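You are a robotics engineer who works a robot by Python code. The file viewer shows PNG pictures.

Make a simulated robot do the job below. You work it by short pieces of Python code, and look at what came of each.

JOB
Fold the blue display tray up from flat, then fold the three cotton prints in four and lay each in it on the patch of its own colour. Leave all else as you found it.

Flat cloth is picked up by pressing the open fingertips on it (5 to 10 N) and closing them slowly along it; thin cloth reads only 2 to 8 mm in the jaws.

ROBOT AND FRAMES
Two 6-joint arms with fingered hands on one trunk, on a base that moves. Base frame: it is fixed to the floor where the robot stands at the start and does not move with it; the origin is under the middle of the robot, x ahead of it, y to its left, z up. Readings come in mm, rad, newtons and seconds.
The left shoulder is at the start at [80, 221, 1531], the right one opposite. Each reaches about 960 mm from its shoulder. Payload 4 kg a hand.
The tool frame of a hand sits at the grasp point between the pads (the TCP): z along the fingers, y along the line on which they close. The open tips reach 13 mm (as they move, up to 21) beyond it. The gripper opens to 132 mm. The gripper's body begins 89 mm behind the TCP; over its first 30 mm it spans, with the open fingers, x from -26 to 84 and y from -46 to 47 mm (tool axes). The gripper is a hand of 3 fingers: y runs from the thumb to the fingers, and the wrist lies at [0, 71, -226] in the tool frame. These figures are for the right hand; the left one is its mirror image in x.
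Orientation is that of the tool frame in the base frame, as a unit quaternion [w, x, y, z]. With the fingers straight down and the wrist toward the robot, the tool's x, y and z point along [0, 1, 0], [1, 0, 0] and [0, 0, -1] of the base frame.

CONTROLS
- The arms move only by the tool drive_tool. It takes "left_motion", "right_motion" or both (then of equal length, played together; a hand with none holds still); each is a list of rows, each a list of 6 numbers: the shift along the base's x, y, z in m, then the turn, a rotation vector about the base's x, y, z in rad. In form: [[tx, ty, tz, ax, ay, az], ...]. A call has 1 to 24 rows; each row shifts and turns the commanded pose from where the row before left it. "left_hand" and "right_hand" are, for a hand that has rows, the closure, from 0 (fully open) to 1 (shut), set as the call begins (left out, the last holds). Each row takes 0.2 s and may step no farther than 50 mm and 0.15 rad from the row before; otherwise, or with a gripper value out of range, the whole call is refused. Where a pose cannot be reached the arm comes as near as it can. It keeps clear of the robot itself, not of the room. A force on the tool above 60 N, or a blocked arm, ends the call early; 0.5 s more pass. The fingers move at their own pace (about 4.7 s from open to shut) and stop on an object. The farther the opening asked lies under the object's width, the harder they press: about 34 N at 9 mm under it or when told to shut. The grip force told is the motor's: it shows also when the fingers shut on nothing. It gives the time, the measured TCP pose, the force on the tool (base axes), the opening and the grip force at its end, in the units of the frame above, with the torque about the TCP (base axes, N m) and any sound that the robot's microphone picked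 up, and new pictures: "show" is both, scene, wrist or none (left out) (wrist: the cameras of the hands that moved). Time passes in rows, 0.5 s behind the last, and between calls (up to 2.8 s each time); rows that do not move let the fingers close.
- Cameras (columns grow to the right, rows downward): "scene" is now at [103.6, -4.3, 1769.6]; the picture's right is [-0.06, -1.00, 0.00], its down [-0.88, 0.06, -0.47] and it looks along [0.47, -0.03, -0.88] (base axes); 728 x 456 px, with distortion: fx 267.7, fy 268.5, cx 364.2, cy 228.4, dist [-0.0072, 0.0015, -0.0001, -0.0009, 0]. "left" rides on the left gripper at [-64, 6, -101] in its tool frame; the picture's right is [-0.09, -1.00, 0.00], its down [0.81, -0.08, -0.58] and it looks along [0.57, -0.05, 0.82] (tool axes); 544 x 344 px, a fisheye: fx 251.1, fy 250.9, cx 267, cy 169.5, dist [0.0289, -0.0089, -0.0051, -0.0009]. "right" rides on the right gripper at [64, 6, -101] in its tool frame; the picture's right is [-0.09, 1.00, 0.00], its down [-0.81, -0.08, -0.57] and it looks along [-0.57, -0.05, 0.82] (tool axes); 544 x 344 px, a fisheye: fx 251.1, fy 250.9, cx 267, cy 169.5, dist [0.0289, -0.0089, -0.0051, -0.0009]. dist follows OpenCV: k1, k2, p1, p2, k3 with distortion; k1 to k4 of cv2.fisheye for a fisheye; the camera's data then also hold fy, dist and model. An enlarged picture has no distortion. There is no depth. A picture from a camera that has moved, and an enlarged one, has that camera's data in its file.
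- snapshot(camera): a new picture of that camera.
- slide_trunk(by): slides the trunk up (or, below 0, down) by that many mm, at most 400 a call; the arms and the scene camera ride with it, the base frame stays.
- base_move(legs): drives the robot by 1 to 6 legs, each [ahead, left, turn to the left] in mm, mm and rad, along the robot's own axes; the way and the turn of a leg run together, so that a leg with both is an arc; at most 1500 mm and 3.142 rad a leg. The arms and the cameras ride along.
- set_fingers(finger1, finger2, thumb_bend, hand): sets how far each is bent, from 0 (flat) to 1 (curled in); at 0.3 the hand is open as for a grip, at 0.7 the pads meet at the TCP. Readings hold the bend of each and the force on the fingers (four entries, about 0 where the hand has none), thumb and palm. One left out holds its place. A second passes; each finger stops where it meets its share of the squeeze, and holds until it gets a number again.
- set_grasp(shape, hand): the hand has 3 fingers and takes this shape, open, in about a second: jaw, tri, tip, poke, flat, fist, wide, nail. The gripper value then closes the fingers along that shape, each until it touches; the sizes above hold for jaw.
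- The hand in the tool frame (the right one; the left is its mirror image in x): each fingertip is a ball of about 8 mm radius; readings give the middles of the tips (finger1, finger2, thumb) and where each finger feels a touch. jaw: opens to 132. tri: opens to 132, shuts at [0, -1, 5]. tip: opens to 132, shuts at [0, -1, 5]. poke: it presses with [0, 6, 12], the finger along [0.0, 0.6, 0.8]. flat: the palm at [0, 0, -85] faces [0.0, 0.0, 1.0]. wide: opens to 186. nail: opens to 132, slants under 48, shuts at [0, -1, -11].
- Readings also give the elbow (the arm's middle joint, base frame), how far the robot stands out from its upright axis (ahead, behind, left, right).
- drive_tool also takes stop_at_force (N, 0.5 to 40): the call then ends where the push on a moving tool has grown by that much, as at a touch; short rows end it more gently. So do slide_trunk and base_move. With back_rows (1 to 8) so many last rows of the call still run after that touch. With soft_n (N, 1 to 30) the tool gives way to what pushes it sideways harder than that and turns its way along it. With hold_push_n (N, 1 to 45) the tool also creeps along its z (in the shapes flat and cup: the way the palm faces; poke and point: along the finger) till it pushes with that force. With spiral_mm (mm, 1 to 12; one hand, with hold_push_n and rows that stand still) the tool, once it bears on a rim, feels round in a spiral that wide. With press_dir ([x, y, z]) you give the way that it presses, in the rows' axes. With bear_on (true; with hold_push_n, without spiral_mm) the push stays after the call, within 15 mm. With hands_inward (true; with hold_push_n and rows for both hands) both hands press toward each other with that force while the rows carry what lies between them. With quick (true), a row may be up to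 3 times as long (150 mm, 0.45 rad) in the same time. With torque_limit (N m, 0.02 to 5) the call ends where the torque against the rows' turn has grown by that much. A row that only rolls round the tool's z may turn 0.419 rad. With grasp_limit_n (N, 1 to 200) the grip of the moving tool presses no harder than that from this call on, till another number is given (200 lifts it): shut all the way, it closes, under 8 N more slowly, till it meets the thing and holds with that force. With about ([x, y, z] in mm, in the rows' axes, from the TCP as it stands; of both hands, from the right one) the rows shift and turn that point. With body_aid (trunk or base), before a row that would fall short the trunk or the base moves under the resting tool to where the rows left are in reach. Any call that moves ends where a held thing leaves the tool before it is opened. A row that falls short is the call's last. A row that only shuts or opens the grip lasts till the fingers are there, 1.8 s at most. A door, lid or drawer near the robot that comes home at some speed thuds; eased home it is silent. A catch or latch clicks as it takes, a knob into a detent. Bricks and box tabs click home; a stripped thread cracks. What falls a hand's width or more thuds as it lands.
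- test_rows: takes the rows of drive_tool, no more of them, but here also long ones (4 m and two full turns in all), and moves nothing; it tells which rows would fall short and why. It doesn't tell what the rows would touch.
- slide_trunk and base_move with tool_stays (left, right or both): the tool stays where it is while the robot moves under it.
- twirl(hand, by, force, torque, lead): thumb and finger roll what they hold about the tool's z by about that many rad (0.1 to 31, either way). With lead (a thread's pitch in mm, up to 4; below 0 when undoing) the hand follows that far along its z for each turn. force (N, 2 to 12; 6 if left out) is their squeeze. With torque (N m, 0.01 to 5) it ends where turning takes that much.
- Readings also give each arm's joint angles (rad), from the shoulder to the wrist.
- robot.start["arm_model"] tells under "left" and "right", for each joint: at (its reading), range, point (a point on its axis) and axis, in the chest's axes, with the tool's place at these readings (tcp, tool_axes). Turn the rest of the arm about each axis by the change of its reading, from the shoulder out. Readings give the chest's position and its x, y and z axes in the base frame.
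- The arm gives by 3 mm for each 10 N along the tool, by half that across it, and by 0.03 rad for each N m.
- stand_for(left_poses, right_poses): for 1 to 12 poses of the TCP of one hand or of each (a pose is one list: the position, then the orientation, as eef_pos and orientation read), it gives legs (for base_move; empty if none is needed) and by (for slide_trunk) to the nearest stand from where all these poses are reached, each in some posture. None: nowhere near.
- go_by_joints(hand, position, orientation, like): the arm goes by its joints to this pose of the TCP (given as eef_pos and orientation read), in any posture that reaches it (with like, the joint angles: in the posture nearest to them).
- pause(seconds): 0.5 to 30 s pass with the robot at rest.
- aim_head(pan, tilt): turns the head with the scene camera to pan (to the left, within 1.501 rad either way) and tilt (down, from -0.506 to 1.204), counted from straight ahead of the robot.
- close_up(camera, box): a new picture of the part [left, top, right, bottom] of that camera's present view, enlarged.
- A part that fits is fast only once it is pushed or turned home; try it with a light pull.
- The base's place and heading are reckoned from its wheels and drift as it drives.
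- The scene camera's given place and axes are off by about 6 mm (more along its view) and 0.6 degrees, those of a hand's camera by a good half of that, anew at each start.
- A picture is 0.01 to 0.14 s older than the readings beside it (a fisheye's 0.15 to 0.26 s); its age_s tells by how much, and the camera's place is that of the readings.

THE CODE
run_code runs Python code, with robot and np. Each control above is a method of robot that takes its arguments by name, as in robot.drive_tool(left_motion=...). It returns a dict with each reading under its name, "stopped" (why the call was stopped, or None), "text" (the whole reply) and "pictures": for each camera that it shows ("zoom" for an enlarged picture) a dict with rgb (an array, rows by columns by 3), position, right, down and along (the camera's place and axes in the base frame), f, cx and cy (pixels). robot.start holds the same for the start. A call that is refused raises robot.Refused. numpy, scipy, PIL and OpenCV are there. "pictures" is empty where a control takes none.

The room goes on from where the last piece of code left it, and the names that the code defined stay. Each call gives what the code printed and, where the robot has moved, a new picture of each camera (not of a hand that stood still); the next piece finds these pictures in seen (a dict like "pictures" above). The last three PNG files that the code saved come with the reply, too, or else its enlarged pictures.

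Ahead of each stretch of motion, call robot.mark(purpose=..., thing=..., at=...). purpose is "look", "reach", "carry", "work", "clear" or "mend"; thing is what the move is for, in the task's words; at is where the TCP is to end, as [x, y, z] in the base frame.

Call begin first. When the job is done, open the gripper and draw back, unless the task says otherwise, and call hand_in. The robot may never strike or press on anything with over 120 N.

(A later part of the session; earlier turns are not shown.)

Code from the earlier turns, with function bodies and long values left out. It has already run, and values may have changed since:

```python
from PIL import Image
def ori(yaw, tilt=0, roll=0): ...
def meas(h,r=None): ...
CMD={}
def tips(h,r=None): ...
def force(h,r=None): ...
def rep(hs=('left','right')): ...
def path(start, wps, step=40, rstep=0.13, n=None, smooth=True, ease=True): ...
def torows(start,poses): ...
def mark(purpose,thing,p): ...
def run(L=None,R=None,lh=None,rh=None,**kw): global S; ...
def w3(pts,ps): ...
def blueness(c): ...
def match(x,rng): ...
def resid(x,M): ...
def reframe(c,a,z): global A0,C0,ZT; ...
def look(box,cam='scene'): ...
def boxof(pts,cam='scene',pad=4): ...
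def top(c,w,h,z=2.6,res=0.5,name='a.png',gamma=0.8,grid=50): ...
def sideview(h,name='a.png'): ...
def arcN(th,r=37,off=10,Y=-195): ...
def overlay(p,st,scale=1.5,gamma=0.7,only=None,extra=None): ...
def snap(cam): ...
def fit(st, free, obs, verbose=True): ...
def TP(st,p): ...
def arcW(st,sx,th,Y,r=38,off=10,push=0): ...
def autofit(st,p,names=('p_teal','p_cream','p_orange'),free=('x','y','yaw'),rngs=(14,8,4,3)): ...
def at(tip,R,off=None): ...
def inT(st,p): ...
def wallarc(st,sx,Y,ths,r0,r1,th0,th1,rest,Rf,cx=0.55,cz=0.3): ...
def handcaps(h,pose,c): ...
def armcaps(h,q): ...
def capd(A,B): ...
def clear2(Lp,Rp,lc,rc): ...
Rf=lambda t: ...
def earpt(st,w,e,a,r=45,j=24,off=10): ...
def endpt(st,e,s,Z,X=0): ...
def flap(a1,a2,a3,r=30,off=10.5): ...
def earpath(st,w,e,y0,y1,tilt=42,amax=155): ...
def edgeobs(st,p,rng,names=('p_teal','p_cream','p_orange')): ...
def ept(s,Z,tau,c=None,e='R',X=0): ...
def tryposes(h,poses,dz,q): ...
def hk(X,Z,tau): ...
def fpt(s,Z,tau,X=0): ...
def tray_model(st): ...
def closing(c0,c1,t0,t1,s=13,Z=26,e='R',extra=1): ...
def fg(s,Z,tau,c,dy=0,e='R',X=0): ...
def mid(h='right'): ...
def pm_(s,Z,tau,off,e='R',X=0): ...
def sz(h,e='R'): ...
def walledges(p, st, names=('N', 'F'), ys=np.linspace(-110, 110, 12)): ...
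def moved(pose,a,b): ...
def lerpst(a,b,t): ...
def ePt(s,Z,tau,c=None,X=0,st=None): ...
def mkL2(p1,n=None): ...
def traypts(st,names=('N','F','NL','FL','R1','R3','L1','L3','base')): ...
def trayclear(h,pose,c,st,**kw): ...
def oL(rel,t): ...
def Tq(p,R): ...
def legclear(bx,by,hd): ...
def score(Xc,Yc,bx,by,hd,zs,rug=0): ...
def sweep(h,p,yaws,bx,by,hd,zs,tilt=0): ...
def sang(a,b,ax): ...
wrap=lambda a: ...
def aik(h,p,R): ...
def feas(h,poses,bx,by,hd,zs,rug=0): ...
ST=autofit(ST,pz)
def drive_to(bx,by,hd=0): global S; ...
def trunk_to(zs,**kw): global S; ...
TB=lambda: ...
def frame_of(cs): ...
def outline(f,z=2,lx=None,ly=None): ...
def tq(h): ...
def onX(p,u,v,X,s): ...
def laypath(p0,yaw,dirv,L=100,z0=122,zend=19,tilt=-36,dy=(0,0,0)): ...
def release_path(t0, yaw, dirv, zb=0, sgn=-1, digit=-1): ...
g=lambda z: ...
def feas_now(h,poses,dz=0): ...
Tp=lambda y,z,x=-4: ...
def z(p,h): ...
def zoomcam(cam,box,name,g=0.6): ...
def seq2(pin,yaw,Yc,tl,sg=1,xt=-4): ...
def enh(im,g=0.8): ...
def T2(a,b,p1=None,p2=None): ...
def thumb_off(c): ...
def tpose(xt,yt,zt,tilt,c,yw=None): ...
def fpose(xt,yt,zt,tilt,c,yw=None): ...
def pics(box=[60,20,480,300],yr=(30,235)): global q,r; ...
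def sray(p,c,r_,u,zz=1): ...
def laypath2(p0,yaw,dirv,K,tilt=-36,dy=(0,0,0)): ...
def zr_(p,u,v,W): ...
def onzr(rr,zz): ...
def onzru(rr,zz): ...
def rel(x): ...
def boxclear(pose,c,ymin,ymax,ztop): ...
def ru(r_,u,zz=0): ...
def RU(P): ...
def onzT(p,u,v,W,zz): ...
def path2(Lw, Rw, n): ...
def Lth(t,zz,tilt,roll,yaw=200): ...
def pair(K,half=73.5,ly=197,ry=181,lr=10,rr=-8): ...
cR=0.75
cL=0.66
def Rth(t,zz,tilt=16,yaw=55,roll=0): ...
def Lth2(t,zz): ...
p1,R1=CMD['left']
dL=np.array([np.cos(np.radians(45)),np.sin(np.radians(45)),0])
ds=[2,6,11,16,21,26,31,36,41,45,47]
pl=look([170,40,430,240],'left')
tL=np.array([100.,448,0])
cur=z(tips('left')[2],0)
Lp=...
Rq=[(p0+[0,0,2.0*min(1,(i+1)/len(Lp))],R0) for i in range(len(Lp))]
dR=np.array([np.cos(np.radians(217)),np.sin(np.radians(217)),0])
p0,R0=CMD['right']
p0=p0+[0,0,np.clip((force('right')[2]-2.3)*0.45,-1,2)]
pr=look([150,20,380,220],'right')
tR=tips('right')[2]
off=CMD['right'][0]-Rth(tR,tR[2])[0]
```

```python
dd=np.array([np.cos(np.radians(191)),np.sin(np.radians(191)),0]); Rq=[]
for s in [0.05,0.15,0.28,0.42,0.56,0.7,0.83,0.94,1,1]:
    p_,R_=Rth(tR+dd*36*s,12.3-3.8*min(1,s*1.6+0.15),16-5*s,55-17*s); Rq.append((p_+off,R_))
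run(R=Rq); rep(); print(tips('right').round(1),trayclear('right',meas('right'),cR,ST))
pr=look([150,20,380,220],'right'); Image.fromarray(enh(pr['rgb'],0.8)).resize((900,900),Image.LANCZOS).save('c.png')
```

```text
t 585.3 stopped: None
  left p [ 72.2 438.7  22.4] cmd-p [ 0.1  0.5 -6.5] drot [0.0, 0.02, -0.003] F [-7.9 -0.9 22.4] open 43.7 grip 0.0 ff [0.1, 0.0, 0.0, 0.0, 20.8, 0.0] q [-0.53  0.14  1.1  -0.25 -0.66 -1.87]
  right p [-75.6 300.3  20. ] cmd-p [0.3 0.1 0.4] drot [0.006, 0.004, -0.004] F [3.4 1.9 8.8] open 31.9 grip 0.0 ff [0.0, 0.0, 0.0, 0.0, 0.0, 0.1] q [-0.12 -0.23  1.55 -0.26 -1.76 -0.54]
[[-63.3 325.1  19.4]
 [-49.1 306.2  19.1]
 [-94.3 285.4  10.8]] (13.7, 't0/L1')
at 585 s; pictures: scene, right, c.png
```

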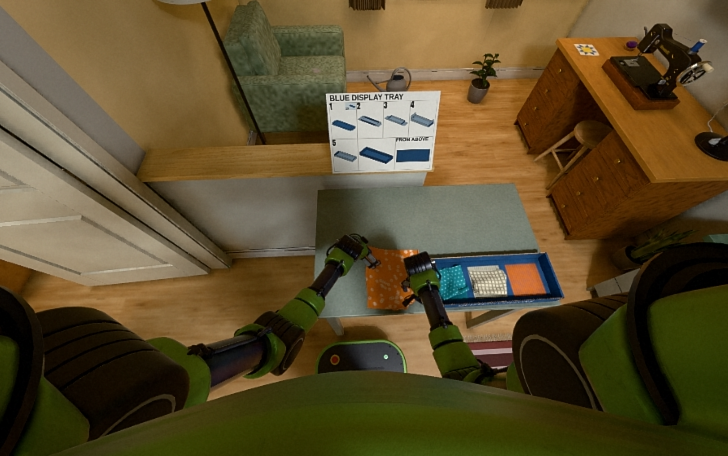

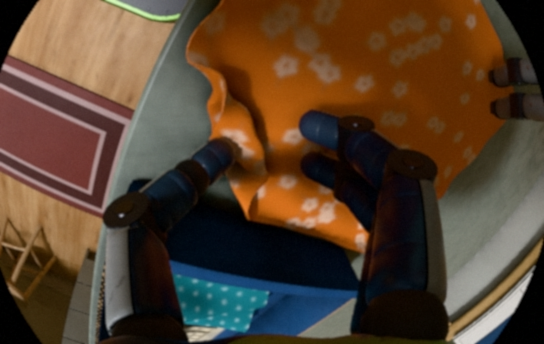

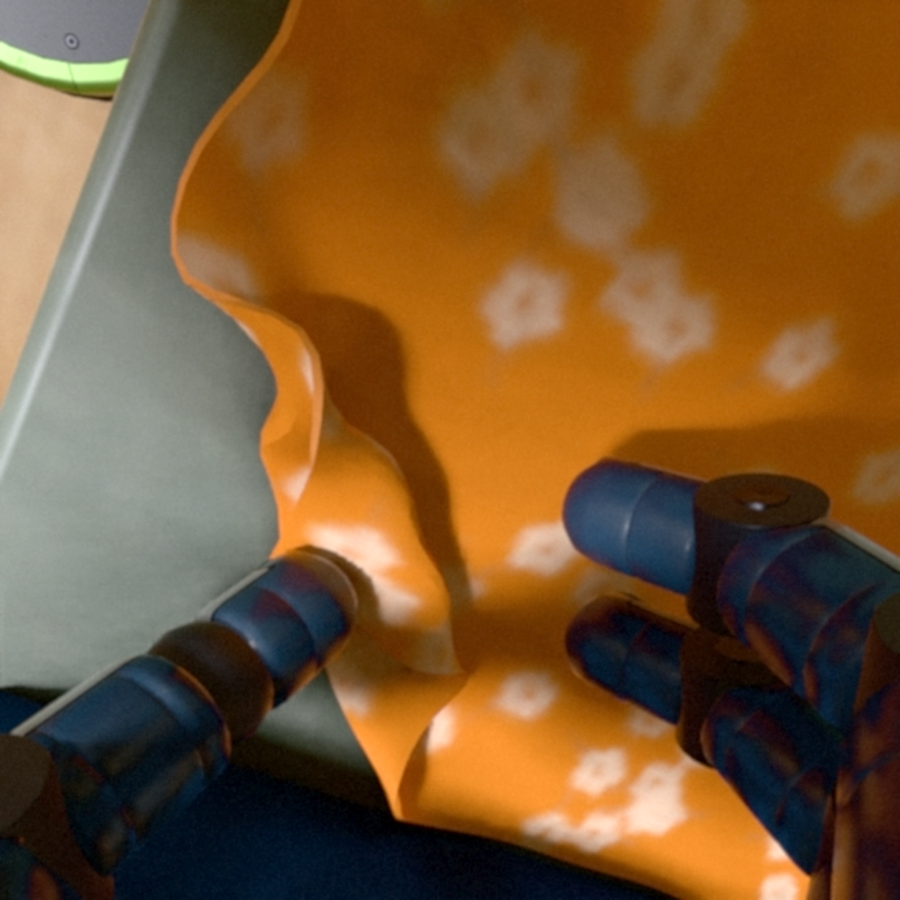

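```python
ps=top((10,380),320,300,z=2,res=0.33,name='a.png')
pl=look([20,0,440,260],'left'); Image.fromarray(enh(pl['rgb'],0.8)).resize((1000,1000),Image.LANCZOS).save('b.png')
```

```text
at 585 s; pictures: a.png, b.png
```

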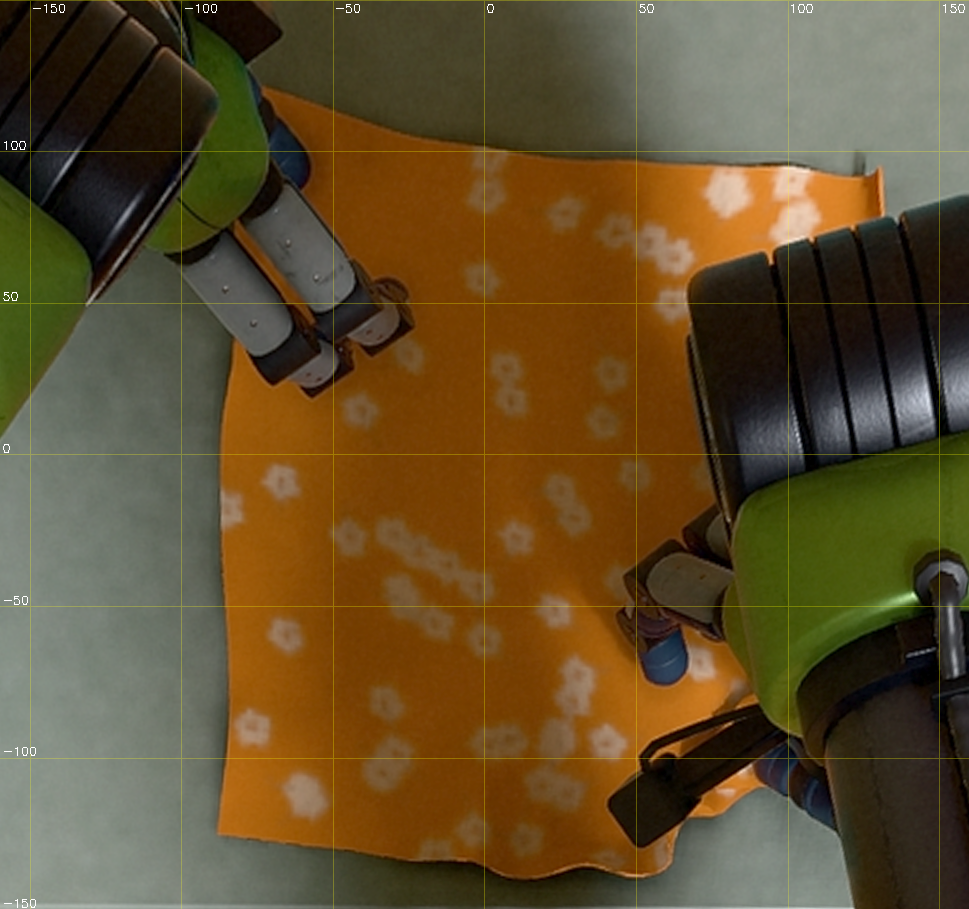

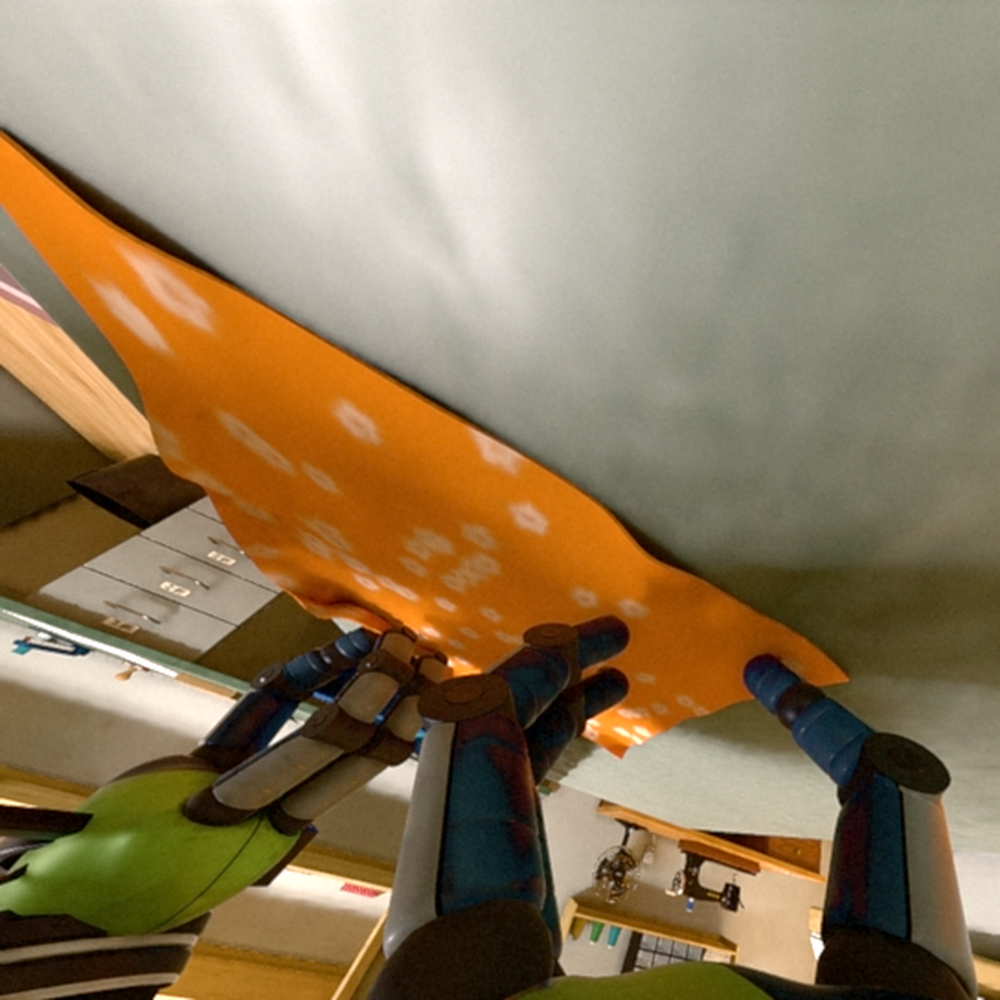

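```python
pin=np.array([8.,437,0])
for yw,rl in [(175,0),(175,6),(168,4),(165,5),(160,4),(165,8)]:
    P_=(z(pin,14),ori(yw,0,rl)); print(yw,rl,clear2([P_],[CMD['right']],0.7,cR),feas_now('left',[P_]).round(2))
```

```text
175 0 (-12.6, 'wrist/wrist') [[ -0.81   0.11   1.15  -0.63  -0.8   -2.08 643.24]]
175 6 (10.6, 'wrist/wrist') [[ -0.76   0.06   1.2   -0.54  -0.71  -2.12 635.15]]
168 4 (11.4, 'wrist/wrist') [[ -0.75   0.07   1.2   -0.47  -0.68  -2.29 635.5 ]]
165 5 (19.0, 'wrist/wrist') [[ -0.74   0.06   1.21  -0.4   -0.64  -2.39 634.03]]
160 4 (21.3, 'wrist/wrist') [[ -0.73   0.06   1.21  -0.33  -0.62  -2.53 634.07]]
165 8 (30.6, 'wrist/wrist') [[ -0.71   0.05   1.22  -0.32  -0.6   -2.44 632.06]]
at 585 s; pictures: none, as the robot has not moved
```

```python
RLp=ori(166,0,4.5); cL=0.70; cur=z(tips('left')[2],0)
Lp=path(CMD['left'],[Lth2(cur,26),((50,447,52),ori(188,8,17)),(z(pin+[4,3,0],40),ori(169,1,7)),(z(pin,18),RLp)],step=22)
p0,R0=CMD['right']; Rq=[(p0+[0,0,2.5*min(1,(i+1)/3)],R0) for i in range(len(Lp))]
print(len(Lp),clear2(Lp,Rq,cL,cR))
mark('reach','orange print',z(pin,14)); run(L=Lp,R=Rq,lh=cL)
run(L=[CMD['left']]*5,hold_push_n=8); rep(); print(tips('left').round(1),tips('right')[2].round(1))
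pl=look([130,20,420,260],'left'); Image.fromarray(enh(pl['rgb'],0.8)).resize((800,800),Image.LANCZOS).save('b.png')
pr=look([150,20,380,220],'right'); Image.fromarray(enh(pr['rgb'],0.8)).resize((800,800),Image.LANCZOS).save('c.png')
```

```text
9 (15.7, 'wrist/wrist')
t 589.0 stopped: None
  >> left_mean force: [-0.65, 0.51, 5.75]
  >> right_mean force: [0.42, -0.86, 5.16]
  left p [  7.5 436.2  15. ] cmd-p [0. 0. 0.] drot [0.0, 0.0, 0.0] F [-0.5 -0.   6.6] open 40.1 grip 0.0 ff [0.1, 0.0, 0.1, 0.1, 0.0, 0.1] q [-0.75  0.05  1.23 -0.42 -0.67 -2.36]
  right p [-76.7 299.   19.9] cmd-p [1.4 1.4 3. ] drot [0.007, -0.002, -0.004] F [ 0.3 -0.8  5.1] open 32.9 grip 0.2 ff [0.0, 0.0, 0.0, 0.0, 0.0, 0.0] q [-0.12 -0.23  1.56 -0.27 -1.76 -0.54]
[[-17.4 455.4   9.2]
 [-21.8 430.8  11.4]
 [ 35.  428.9  10.4]] [-95.5 284.2  11.1]
at 589 s; pictures: scene, left, b.png, c.png
```

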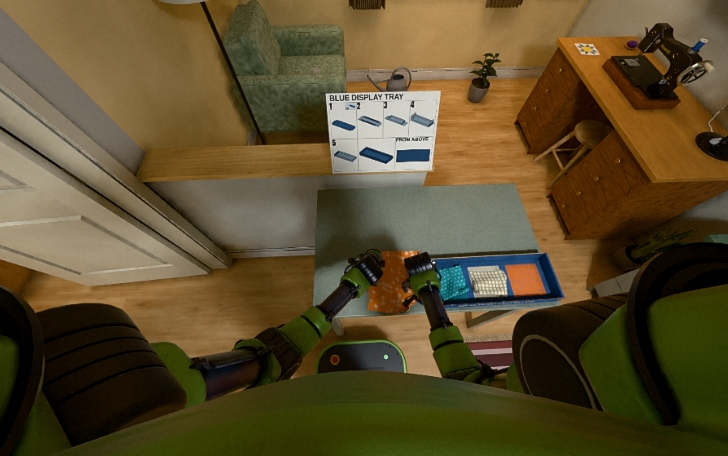

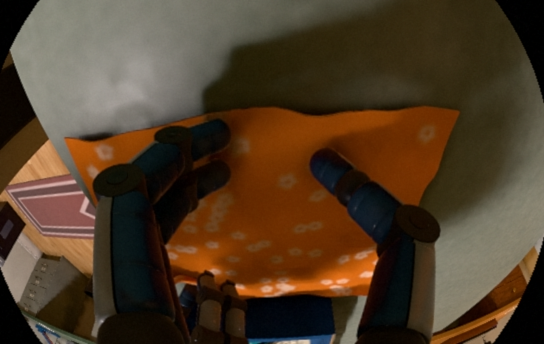

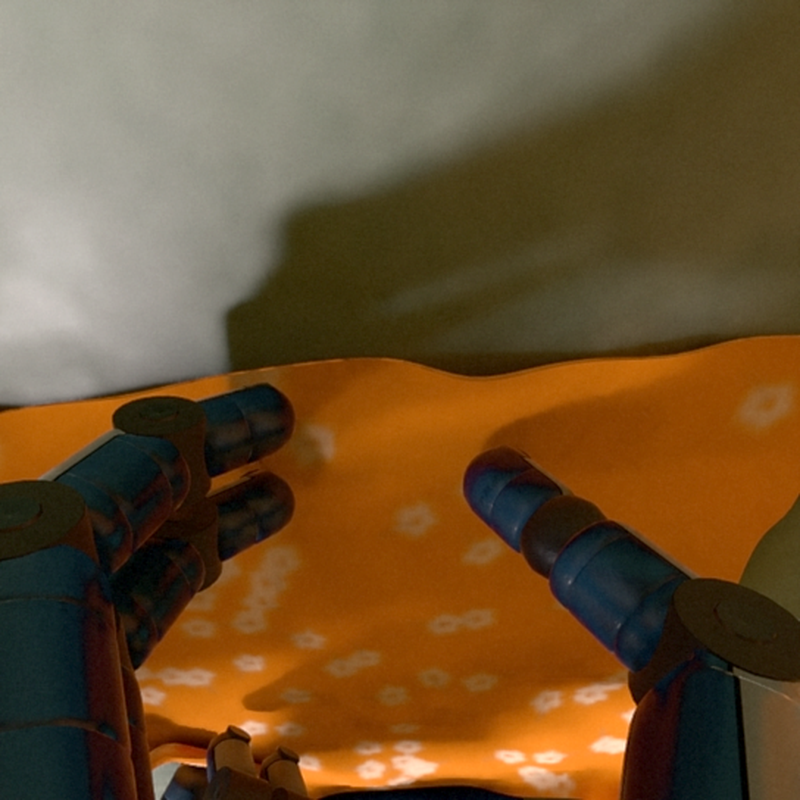

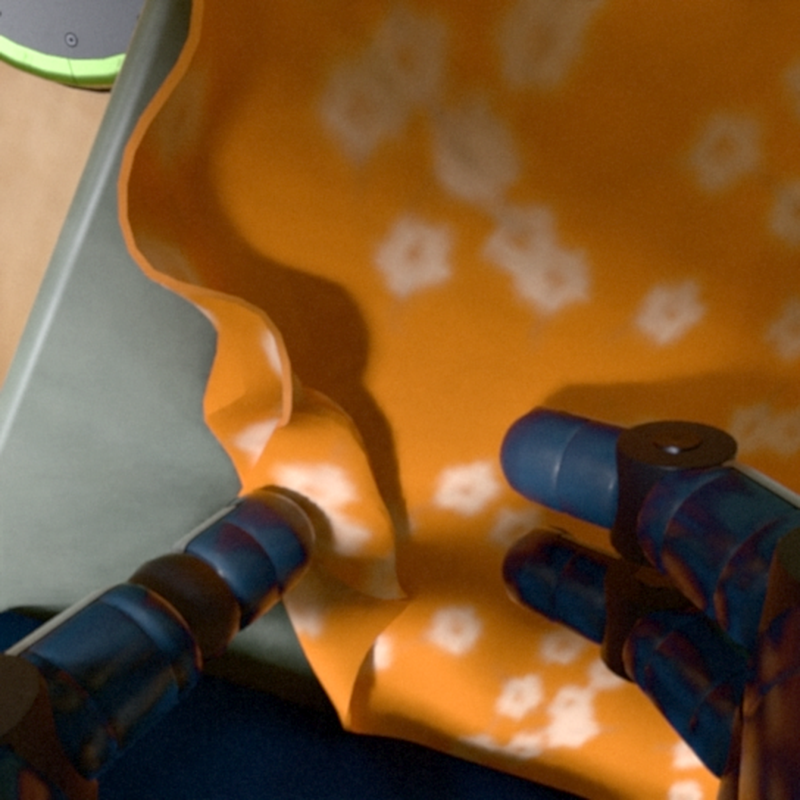

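```python
mark('work','orange print',z(pin,14))
run(L=[CMD['left']]*10,lh=1,hold_push_n=8,grasp_limit_n=20); rep(); print(tips('left').round(1))
p1,R1=CMD['left']; dL=np.array([np.cos(np.radians(52)),np.sin(np.radians(52)),0])
mark('mend','orange print',p1+dL*60)
run(L=[(p1+dL*d+[0,0,h],R1) for d,h in [(1,3),(4,6),(9,8),(14,8),(19,8),(24,8),(26,8)]]); rep(); print(tips('right')[2].round(1))
pl=look([130,20,420,260],'left'); Image.fromarray(enh(pl['rgb'],0.8)).resize((800,800),Image.LANCZOS).save('b.png')
pr=look([150,20,380,220],'right'); Image.fromarray(enh(pr['rgb'],0.8)).resize((800,800),Image.LANCZOS).save('c.png')
```

```text
t 593.7 stopped: None
  >> left_mean force: [-0.44, -0.9, 7.47]
  >> right_mean force: [0.71, 0.11, 5.35]
  left p [  7.8 435.   14.9] cmd-p [0. 0. 0.] drot [0.0, 0.0, 0.0] F [-0.9 -0.7  7.5] open 0.0 grip 20.1 ff [0.0, 0.1, 0.0, 0.0, 0.0, 0.1] q [-0.75  0.05  1.23 -0.43 -0.67 -2.35]
  right p [-76.6 299.1  20.3] cmd-p [1.3 1.4 2.6] drot [0.005, -0.001, -0.004] F [ 0.5 -0.2  5.4] open 32.4 grip 0.0 ff [0.1, 0.0, 0.0, 0.0, 0.0, 0.0] q [-0.12 -0.23  1.56 -0.26 -1.77 -0.54]
[[  3.6 447.6   9.9]
 [  1.6 423.9   9.6]
 [ 16.2 432.8  11.6]]
t 595.7 stopped: None
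  left p [ 23.6 457.2  18.8] cmd-p [ 0.2 -1.7  4.1] drot [-0.001, -0.003, 0.0] F [-0.3 -0.7  0. ] open 0.0 grip 20.1 ff [0.1, 0.1, 0.1, 0.1, 0.1, 0.0] q [-0.68  0.04  1.25 -0.36 -0.66 -2.46]
  right p [-75.8 299.5  19.9] cmd-p [0.5 1.  3. ] drot [0.005, -0.001, -0.004] F [0.9 1.  4.7] open 31.7 grip 0.0 ff [0.0, 0.0, 0.1, 0.1, 0.0, 0.0] q [-0.12 -0.23  1.56 -0.26 -1.76 -0.54]
[-96.  284.6  10.4]
at 596 s; pictures: scene, left, b.png, c.png
```

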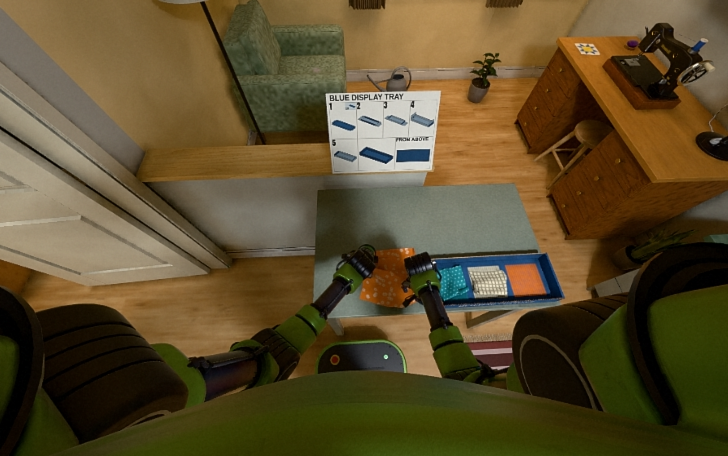

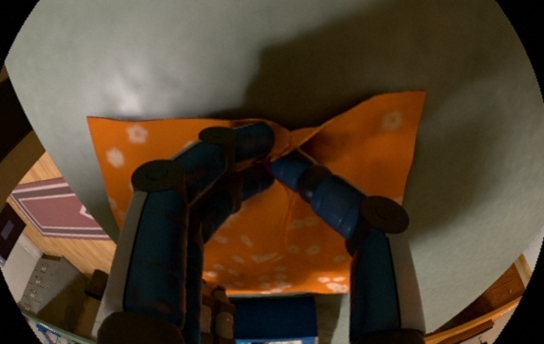

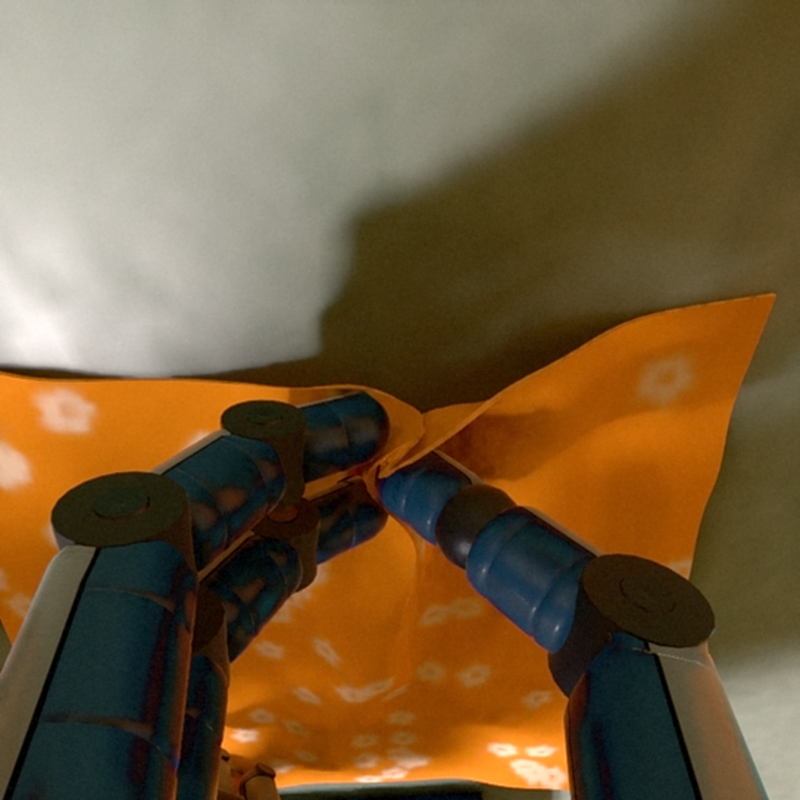

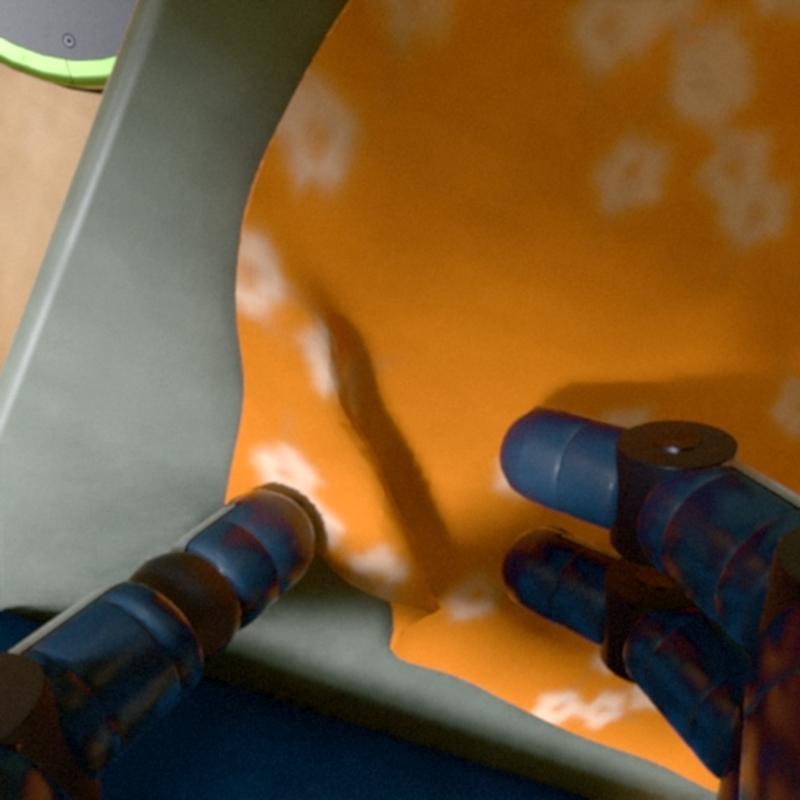

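```python
p1,R1=CMD['left']; dL=np.array([np.cos(np.radians(35)),np.sin(np.radians(35)),0])
run(L=[(p1+dL*d,R1) for d in (3,8,13,18,22,25)]); rep(); print(tips('right')[2].round(1))
pr=look([150,20,380,220],'right'); Image.fromarray(enh(pr['rgb'],0.8)).resize((800,800),Image.LANCZOS).save('c.png')
```

```text
t 597.3 stopped: None
  left p [ 43.5 471.2  19.1] cmd-p [ 0.8 -1.4  3.8] drot [-0.001, -0.003, 0.0] F [-0.7 -0.6 -0.3] open 0.0 grip 19.9 ff [0.1, 0.1, 0.1, 0.0, 0.0, 0.0] q [-0.62  0.06  1.23 -0.3  -0.63 -2.56]
  right p [-75.8 299.4  19.8] cmd-p [0.6 1.1 3.1] drot [0.004, -0.002, -0.005] F [0.9 0.6 4.4] open 32.6 grip 0.1 ff [0.0, 0.1, 0.0, 0.0, 0.1, 0.1] q [-0.12 -0.23  1.56 -0.26 -1.76 -0.54]
[-96.1 284.5  10.4]
at 597 s; pictures: scene, left, c.png
```

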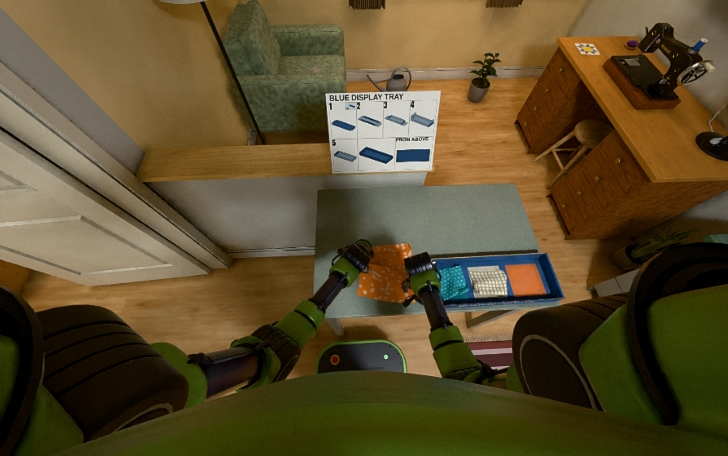

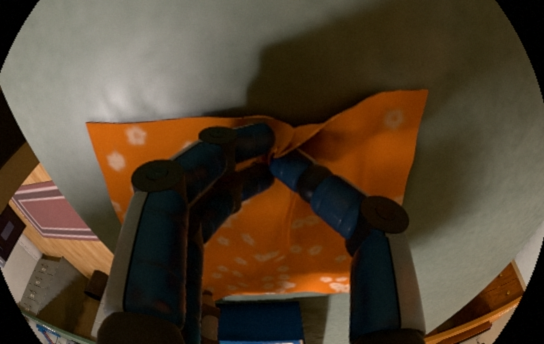

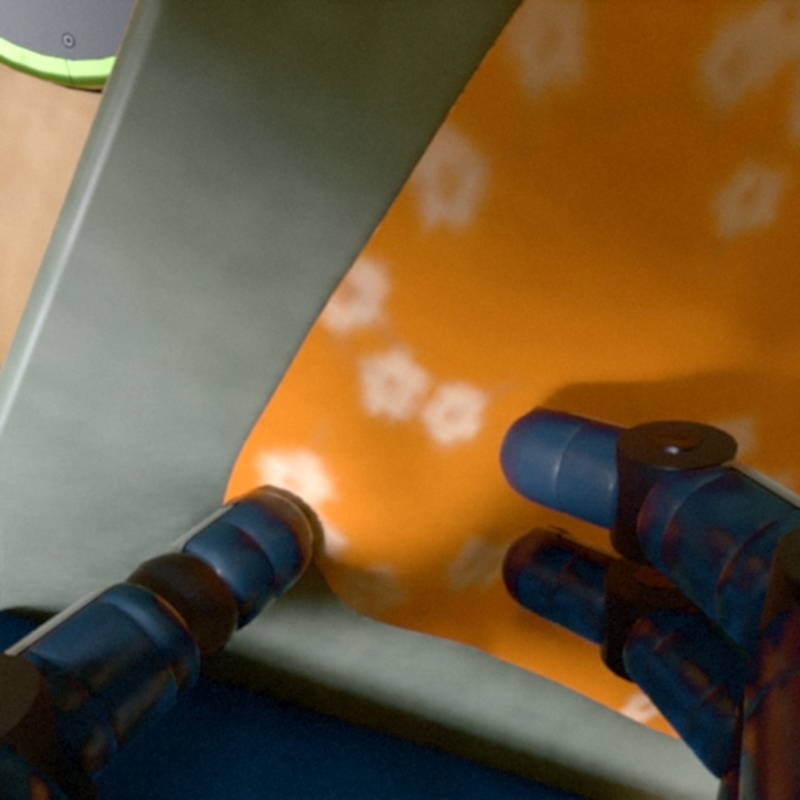

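```python
p1,R1=CMD['left']; dL=np.array([np.cos(np.radians(50)),np.sin(np.radians(50)),0])
run(L=[(p1+dL*d,R1) for d in (2,5,8,10,10)]); print(force('left'),force('right'))
p0,R0=CMD['right']
run(R=path(CMD['right'],[(p0+[0,1,10],R0),(p0+[6,8,42],ori(48,6))],n=4)); rep()
pr=look([150,20,380,220],'right'); Image.fromarray(enh(pr['rgb'],0.8)).resize((800,800),Image.LANCZOS).save('c.png')
```

```text
[-0.46 -1.22 -0.3 ] [0.32 0.84 4.3 ]
t 600.5 stopped: None
  left p [ 50.2 479.   18.5] cmd-p [ 0.5 -1.5  4.4] drot [-0.001, -0.003, 0.0] F [-0.1 -0.9 -0.2] open 0.0 grip 20.6 ff [0.1, 0.0, 0.0, 0.0, 0.0, 0.1] q [-0.59  0.06  1.23 -0.28 -0.62 -2.6 ]
  right p [-70.9 307.6  60.6] cmd-p [1.6 0.8 4.3] drot [-0.0, -0.002, 0.001] F [ 0.3 -0.1  0. ] open 32.2 grip 0.0 ff [0.0, 0.0, 0.0, 0.0, 0.0, 0.1] q [-0.2  -0.21  1.66 -0.36 -1.92 -0.68]
at 601 s; pictures: scene, right, left, c.png
```

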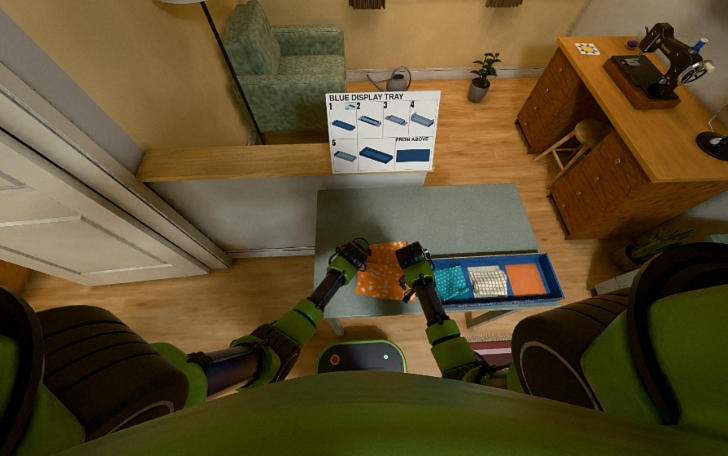

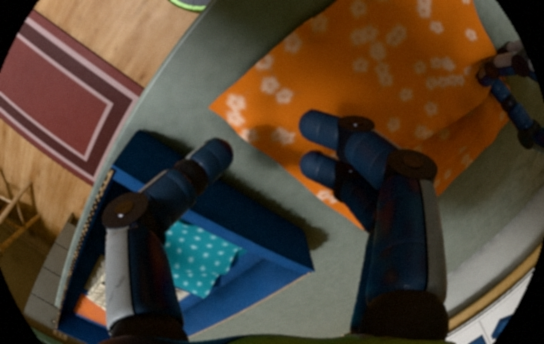

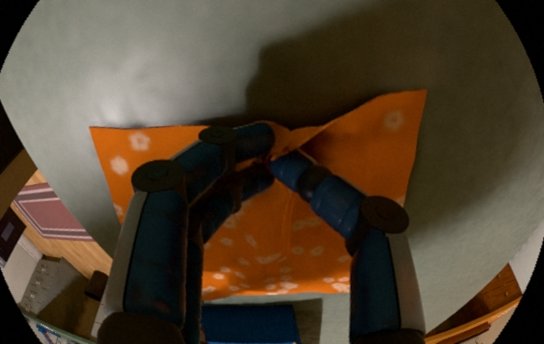

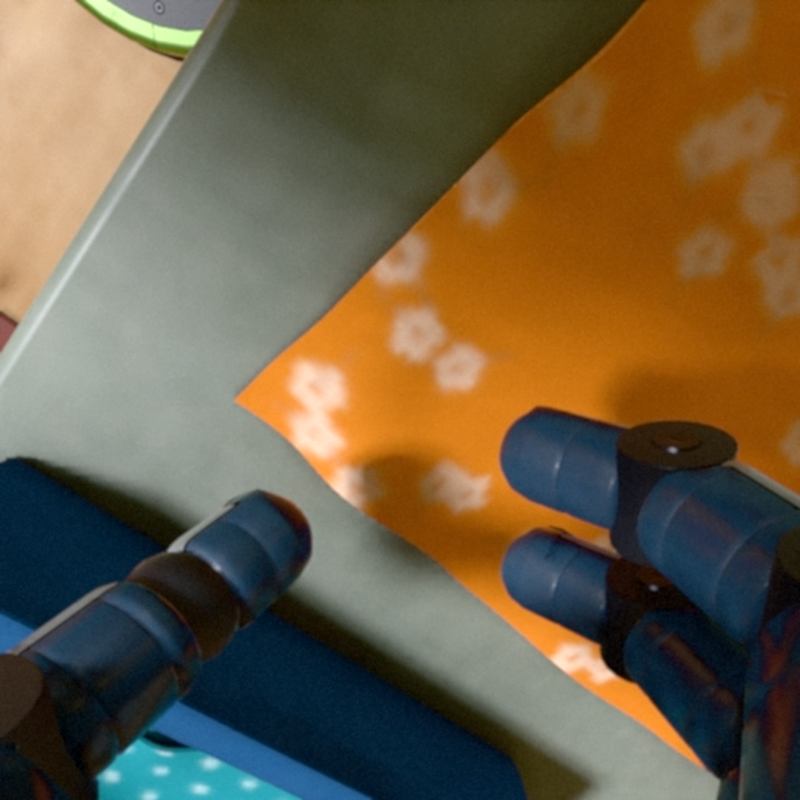

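```python
p1,R1=CMD['left']
Rp=path(CMD['right'],[((-35,315,100),ori(95,3,0)),((20,330,105),ori(140,0,-3)),((40,345,95),ori(168,0,-5))],n=17)
Lp=path(CMD['left'],[((58,535,p1[2]),ori(168,0,4.5)),((62,592,p1[2]),ori(171,0,4.5))],n=15)
print(np.abs(np.array(torows(CMD['right'],Rp))).max(0).round(3),clear2(Lp,Rp,1,0.7),feas_now('right',Rp).round(2)[[2,8,-1]],feas_now('left',Lp).round(2)[-1])
mark('reach','orange print',(55,420,14)); run(L=Lp,R=Rp,rh=0.70); rep()
ps=top((55,500),340,300,z=2,res=0.33,name='a.png')
pl=look([40,40,480,320],'left'); Image.fromarray(enh(pl['rgb'],0.8)).resize((1000,1000),Image.LANCZOS).save('b.png')
```

```text
[0.01 0.01 0.01 0.01 0.01 0.13] (48.7, 'wrist/wrist') [[ -0.25  -0.2    1.71  -0.5   -1.87  -0.97 529.03]
 [ -0.31  -0.21   1.76  -0.66  -1.5   -1.6  515.76]
 [ -0.19  -0.2    1.72  -0.25  -0.86  -2.61 525.52]] [ -0.31  -0.04   1.35  -0.07  -0.61  -2.92 606.96]
t 604.4 stopped: None
  left p [ 61.4 593.1  18.8] cmd-p [ 0.6 -1.1  4.1] drot [0.001, -0.004, 0.003] F [-0.1 -1.3 -0.4] open 0.0 grip 20.2 ff [0.0, 0.0, 0.0, 0.1, 0.0, 0.1] q [-0.31 -0.05  1.35 -0.06 -0.6  -2.93]
  right p [ 38.1 344.   91.2] cmd-p [1.9 1.  3.8] drot [0.001, 0.002, 0.002] F [-0.3 -0.3  0. ] open 37.9 grip 0.1 ff [0.0, 0.1, 0.0, 0.0, 0.0, 0.0] q [-0.19 -0.21  1.73 -0.26 -0.85 -2.6 ]
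at 606 s; pictures: scene, right, left, a.png, b.png
```

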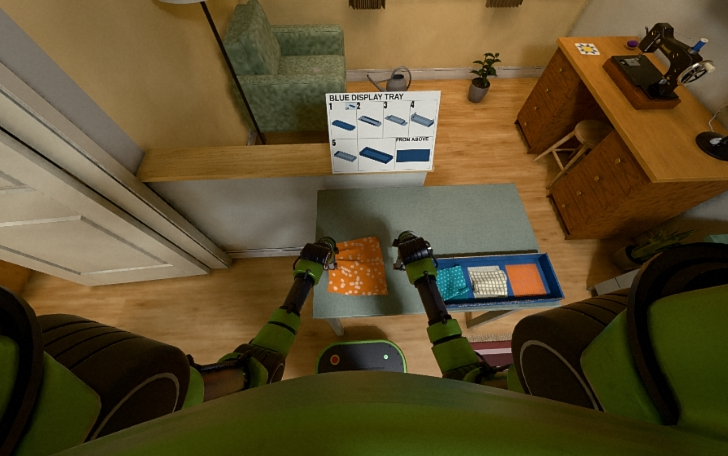

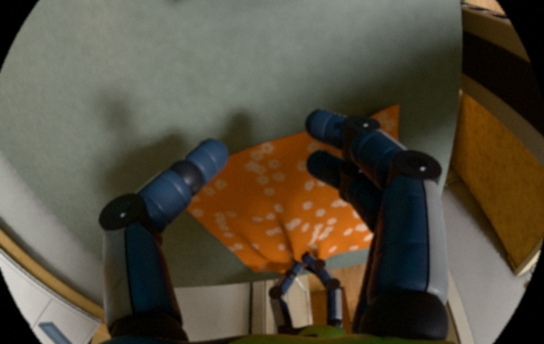

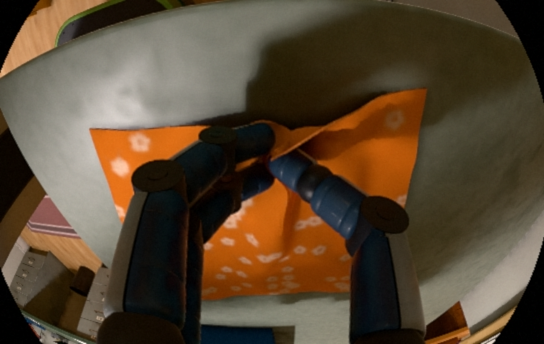

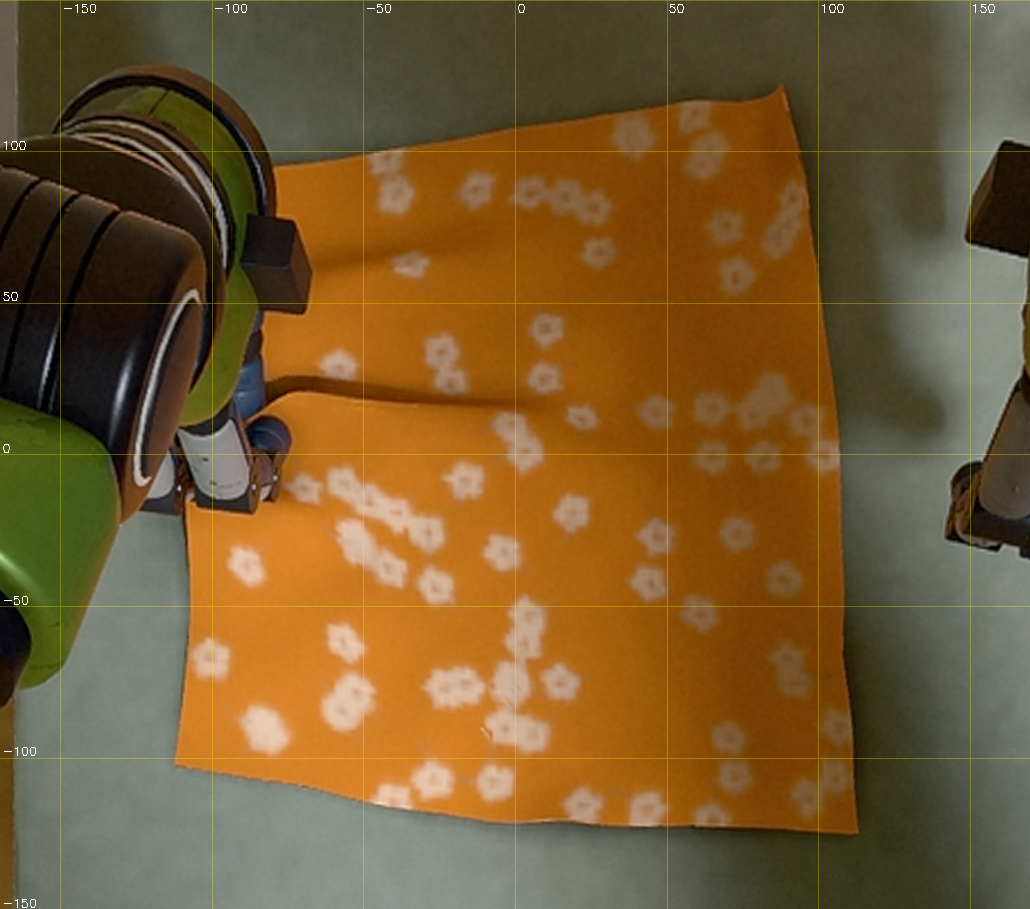

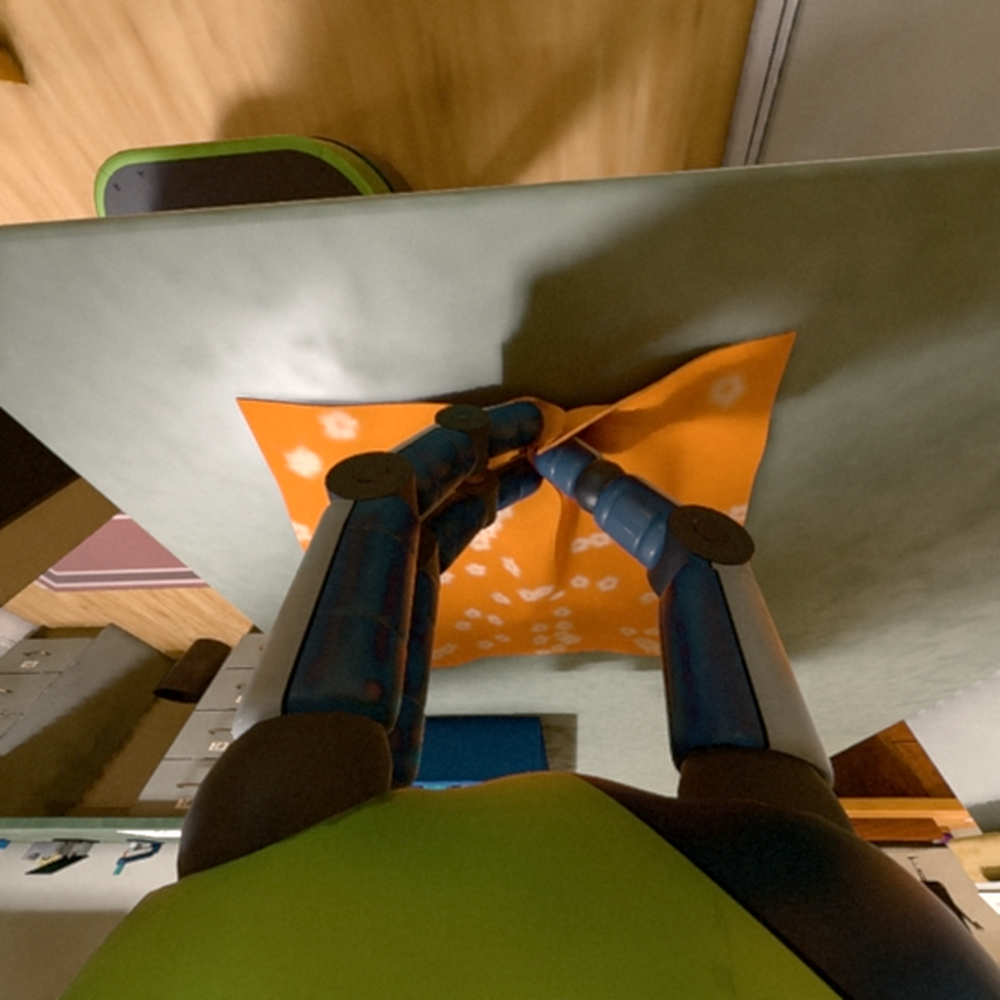

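```python
print('T1c',onzT(pl,795,332,1000,2),'B1c',onzT(pl,237,398,1000,2))
pinR=np.array([51.,425,0]); RRp=ori(182,0,0)
Rp=path(CMD['right'],[(z(pinR+[-3,-22,0],62),ori(178,0,-2)),(z(pinR,36),RRp),(z(pinR,18),RRp)],step=30)
print(clear2([CMD['left']],Rp,1,0.7),feas_now('right',Rp).round(2)[-1])
mark('reach','orange print',z(pinR,14)); run(R=Rp,rh=0.70)
run(R=[CMD['right']]*5,hold_push_n=8); print(tips('right').round(1),force('right'))
mark('work','orange print',z(pinR,14))
run(R=[CMD['right']]*10,rh=1,hold_push_n=8,grasp_limit_n=20); rep(); print(tips('right').round(1))
ps=top((55,500),340,300,z=2,res=0.33,name='a.png')
pr=look([60,40,480,320],'right'); Image.fromarray(enh(pr['rgb'],0.8)).resize((1000,1000),Image.LANCZOS).save('c.png')
```

```text
T1c [144.3 626.    2. ] B1c [-46.  614.6   2. ]
(53.1, 'wrist/wrist') [ -0.42  -0.04   1.34  -0.4   -0.68  -2.52 609.59]
[[ 22.  411.2  10.2]
 [ 21.6 435.6  10.1]
 [ 79.1 425.6  11.2]] [ 0.12 -1.65  7.6 ]
t 613.2 stopped: None
  >> left_mean force: [0.3, -1.29, -0.13]
  >> right_mean force: [0.67, 0.32, 7.49]
  left p [ 61.2 593.2  18.8] cmd-p [ 0.8 -1.2  4.1] drot [0.001, -0.004, 0.003] F [-0.1 -1.4 -0.3] open 0.0 grip 19.7 ff [0.0, 0.1, 0.1, 0.1, 0.0, 0.0] q [-0.31 -0.05  1.35 -0.06 -0.6  -2.93]
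  right p [ 50.3 425.4  14.9] cmd-p [0. 0. 0.] drot [0.0, 0.0, 0.0] F [ 0.6 -0.1  7. ] open 0.0 grip 19.8 ff [0.1, 0.0, 0.0, 0.0, 0.1, 0.1] q [-0.42 -0.05  1.34 -0.4  -0.67 -2.51]
[[ 46.3 413.   10. ]
 [ 45.6 436.6   9.9]
 [ 58.4 425.6  10.6]]
at 614 s; pictures: scene, right, a.png, c.png
```

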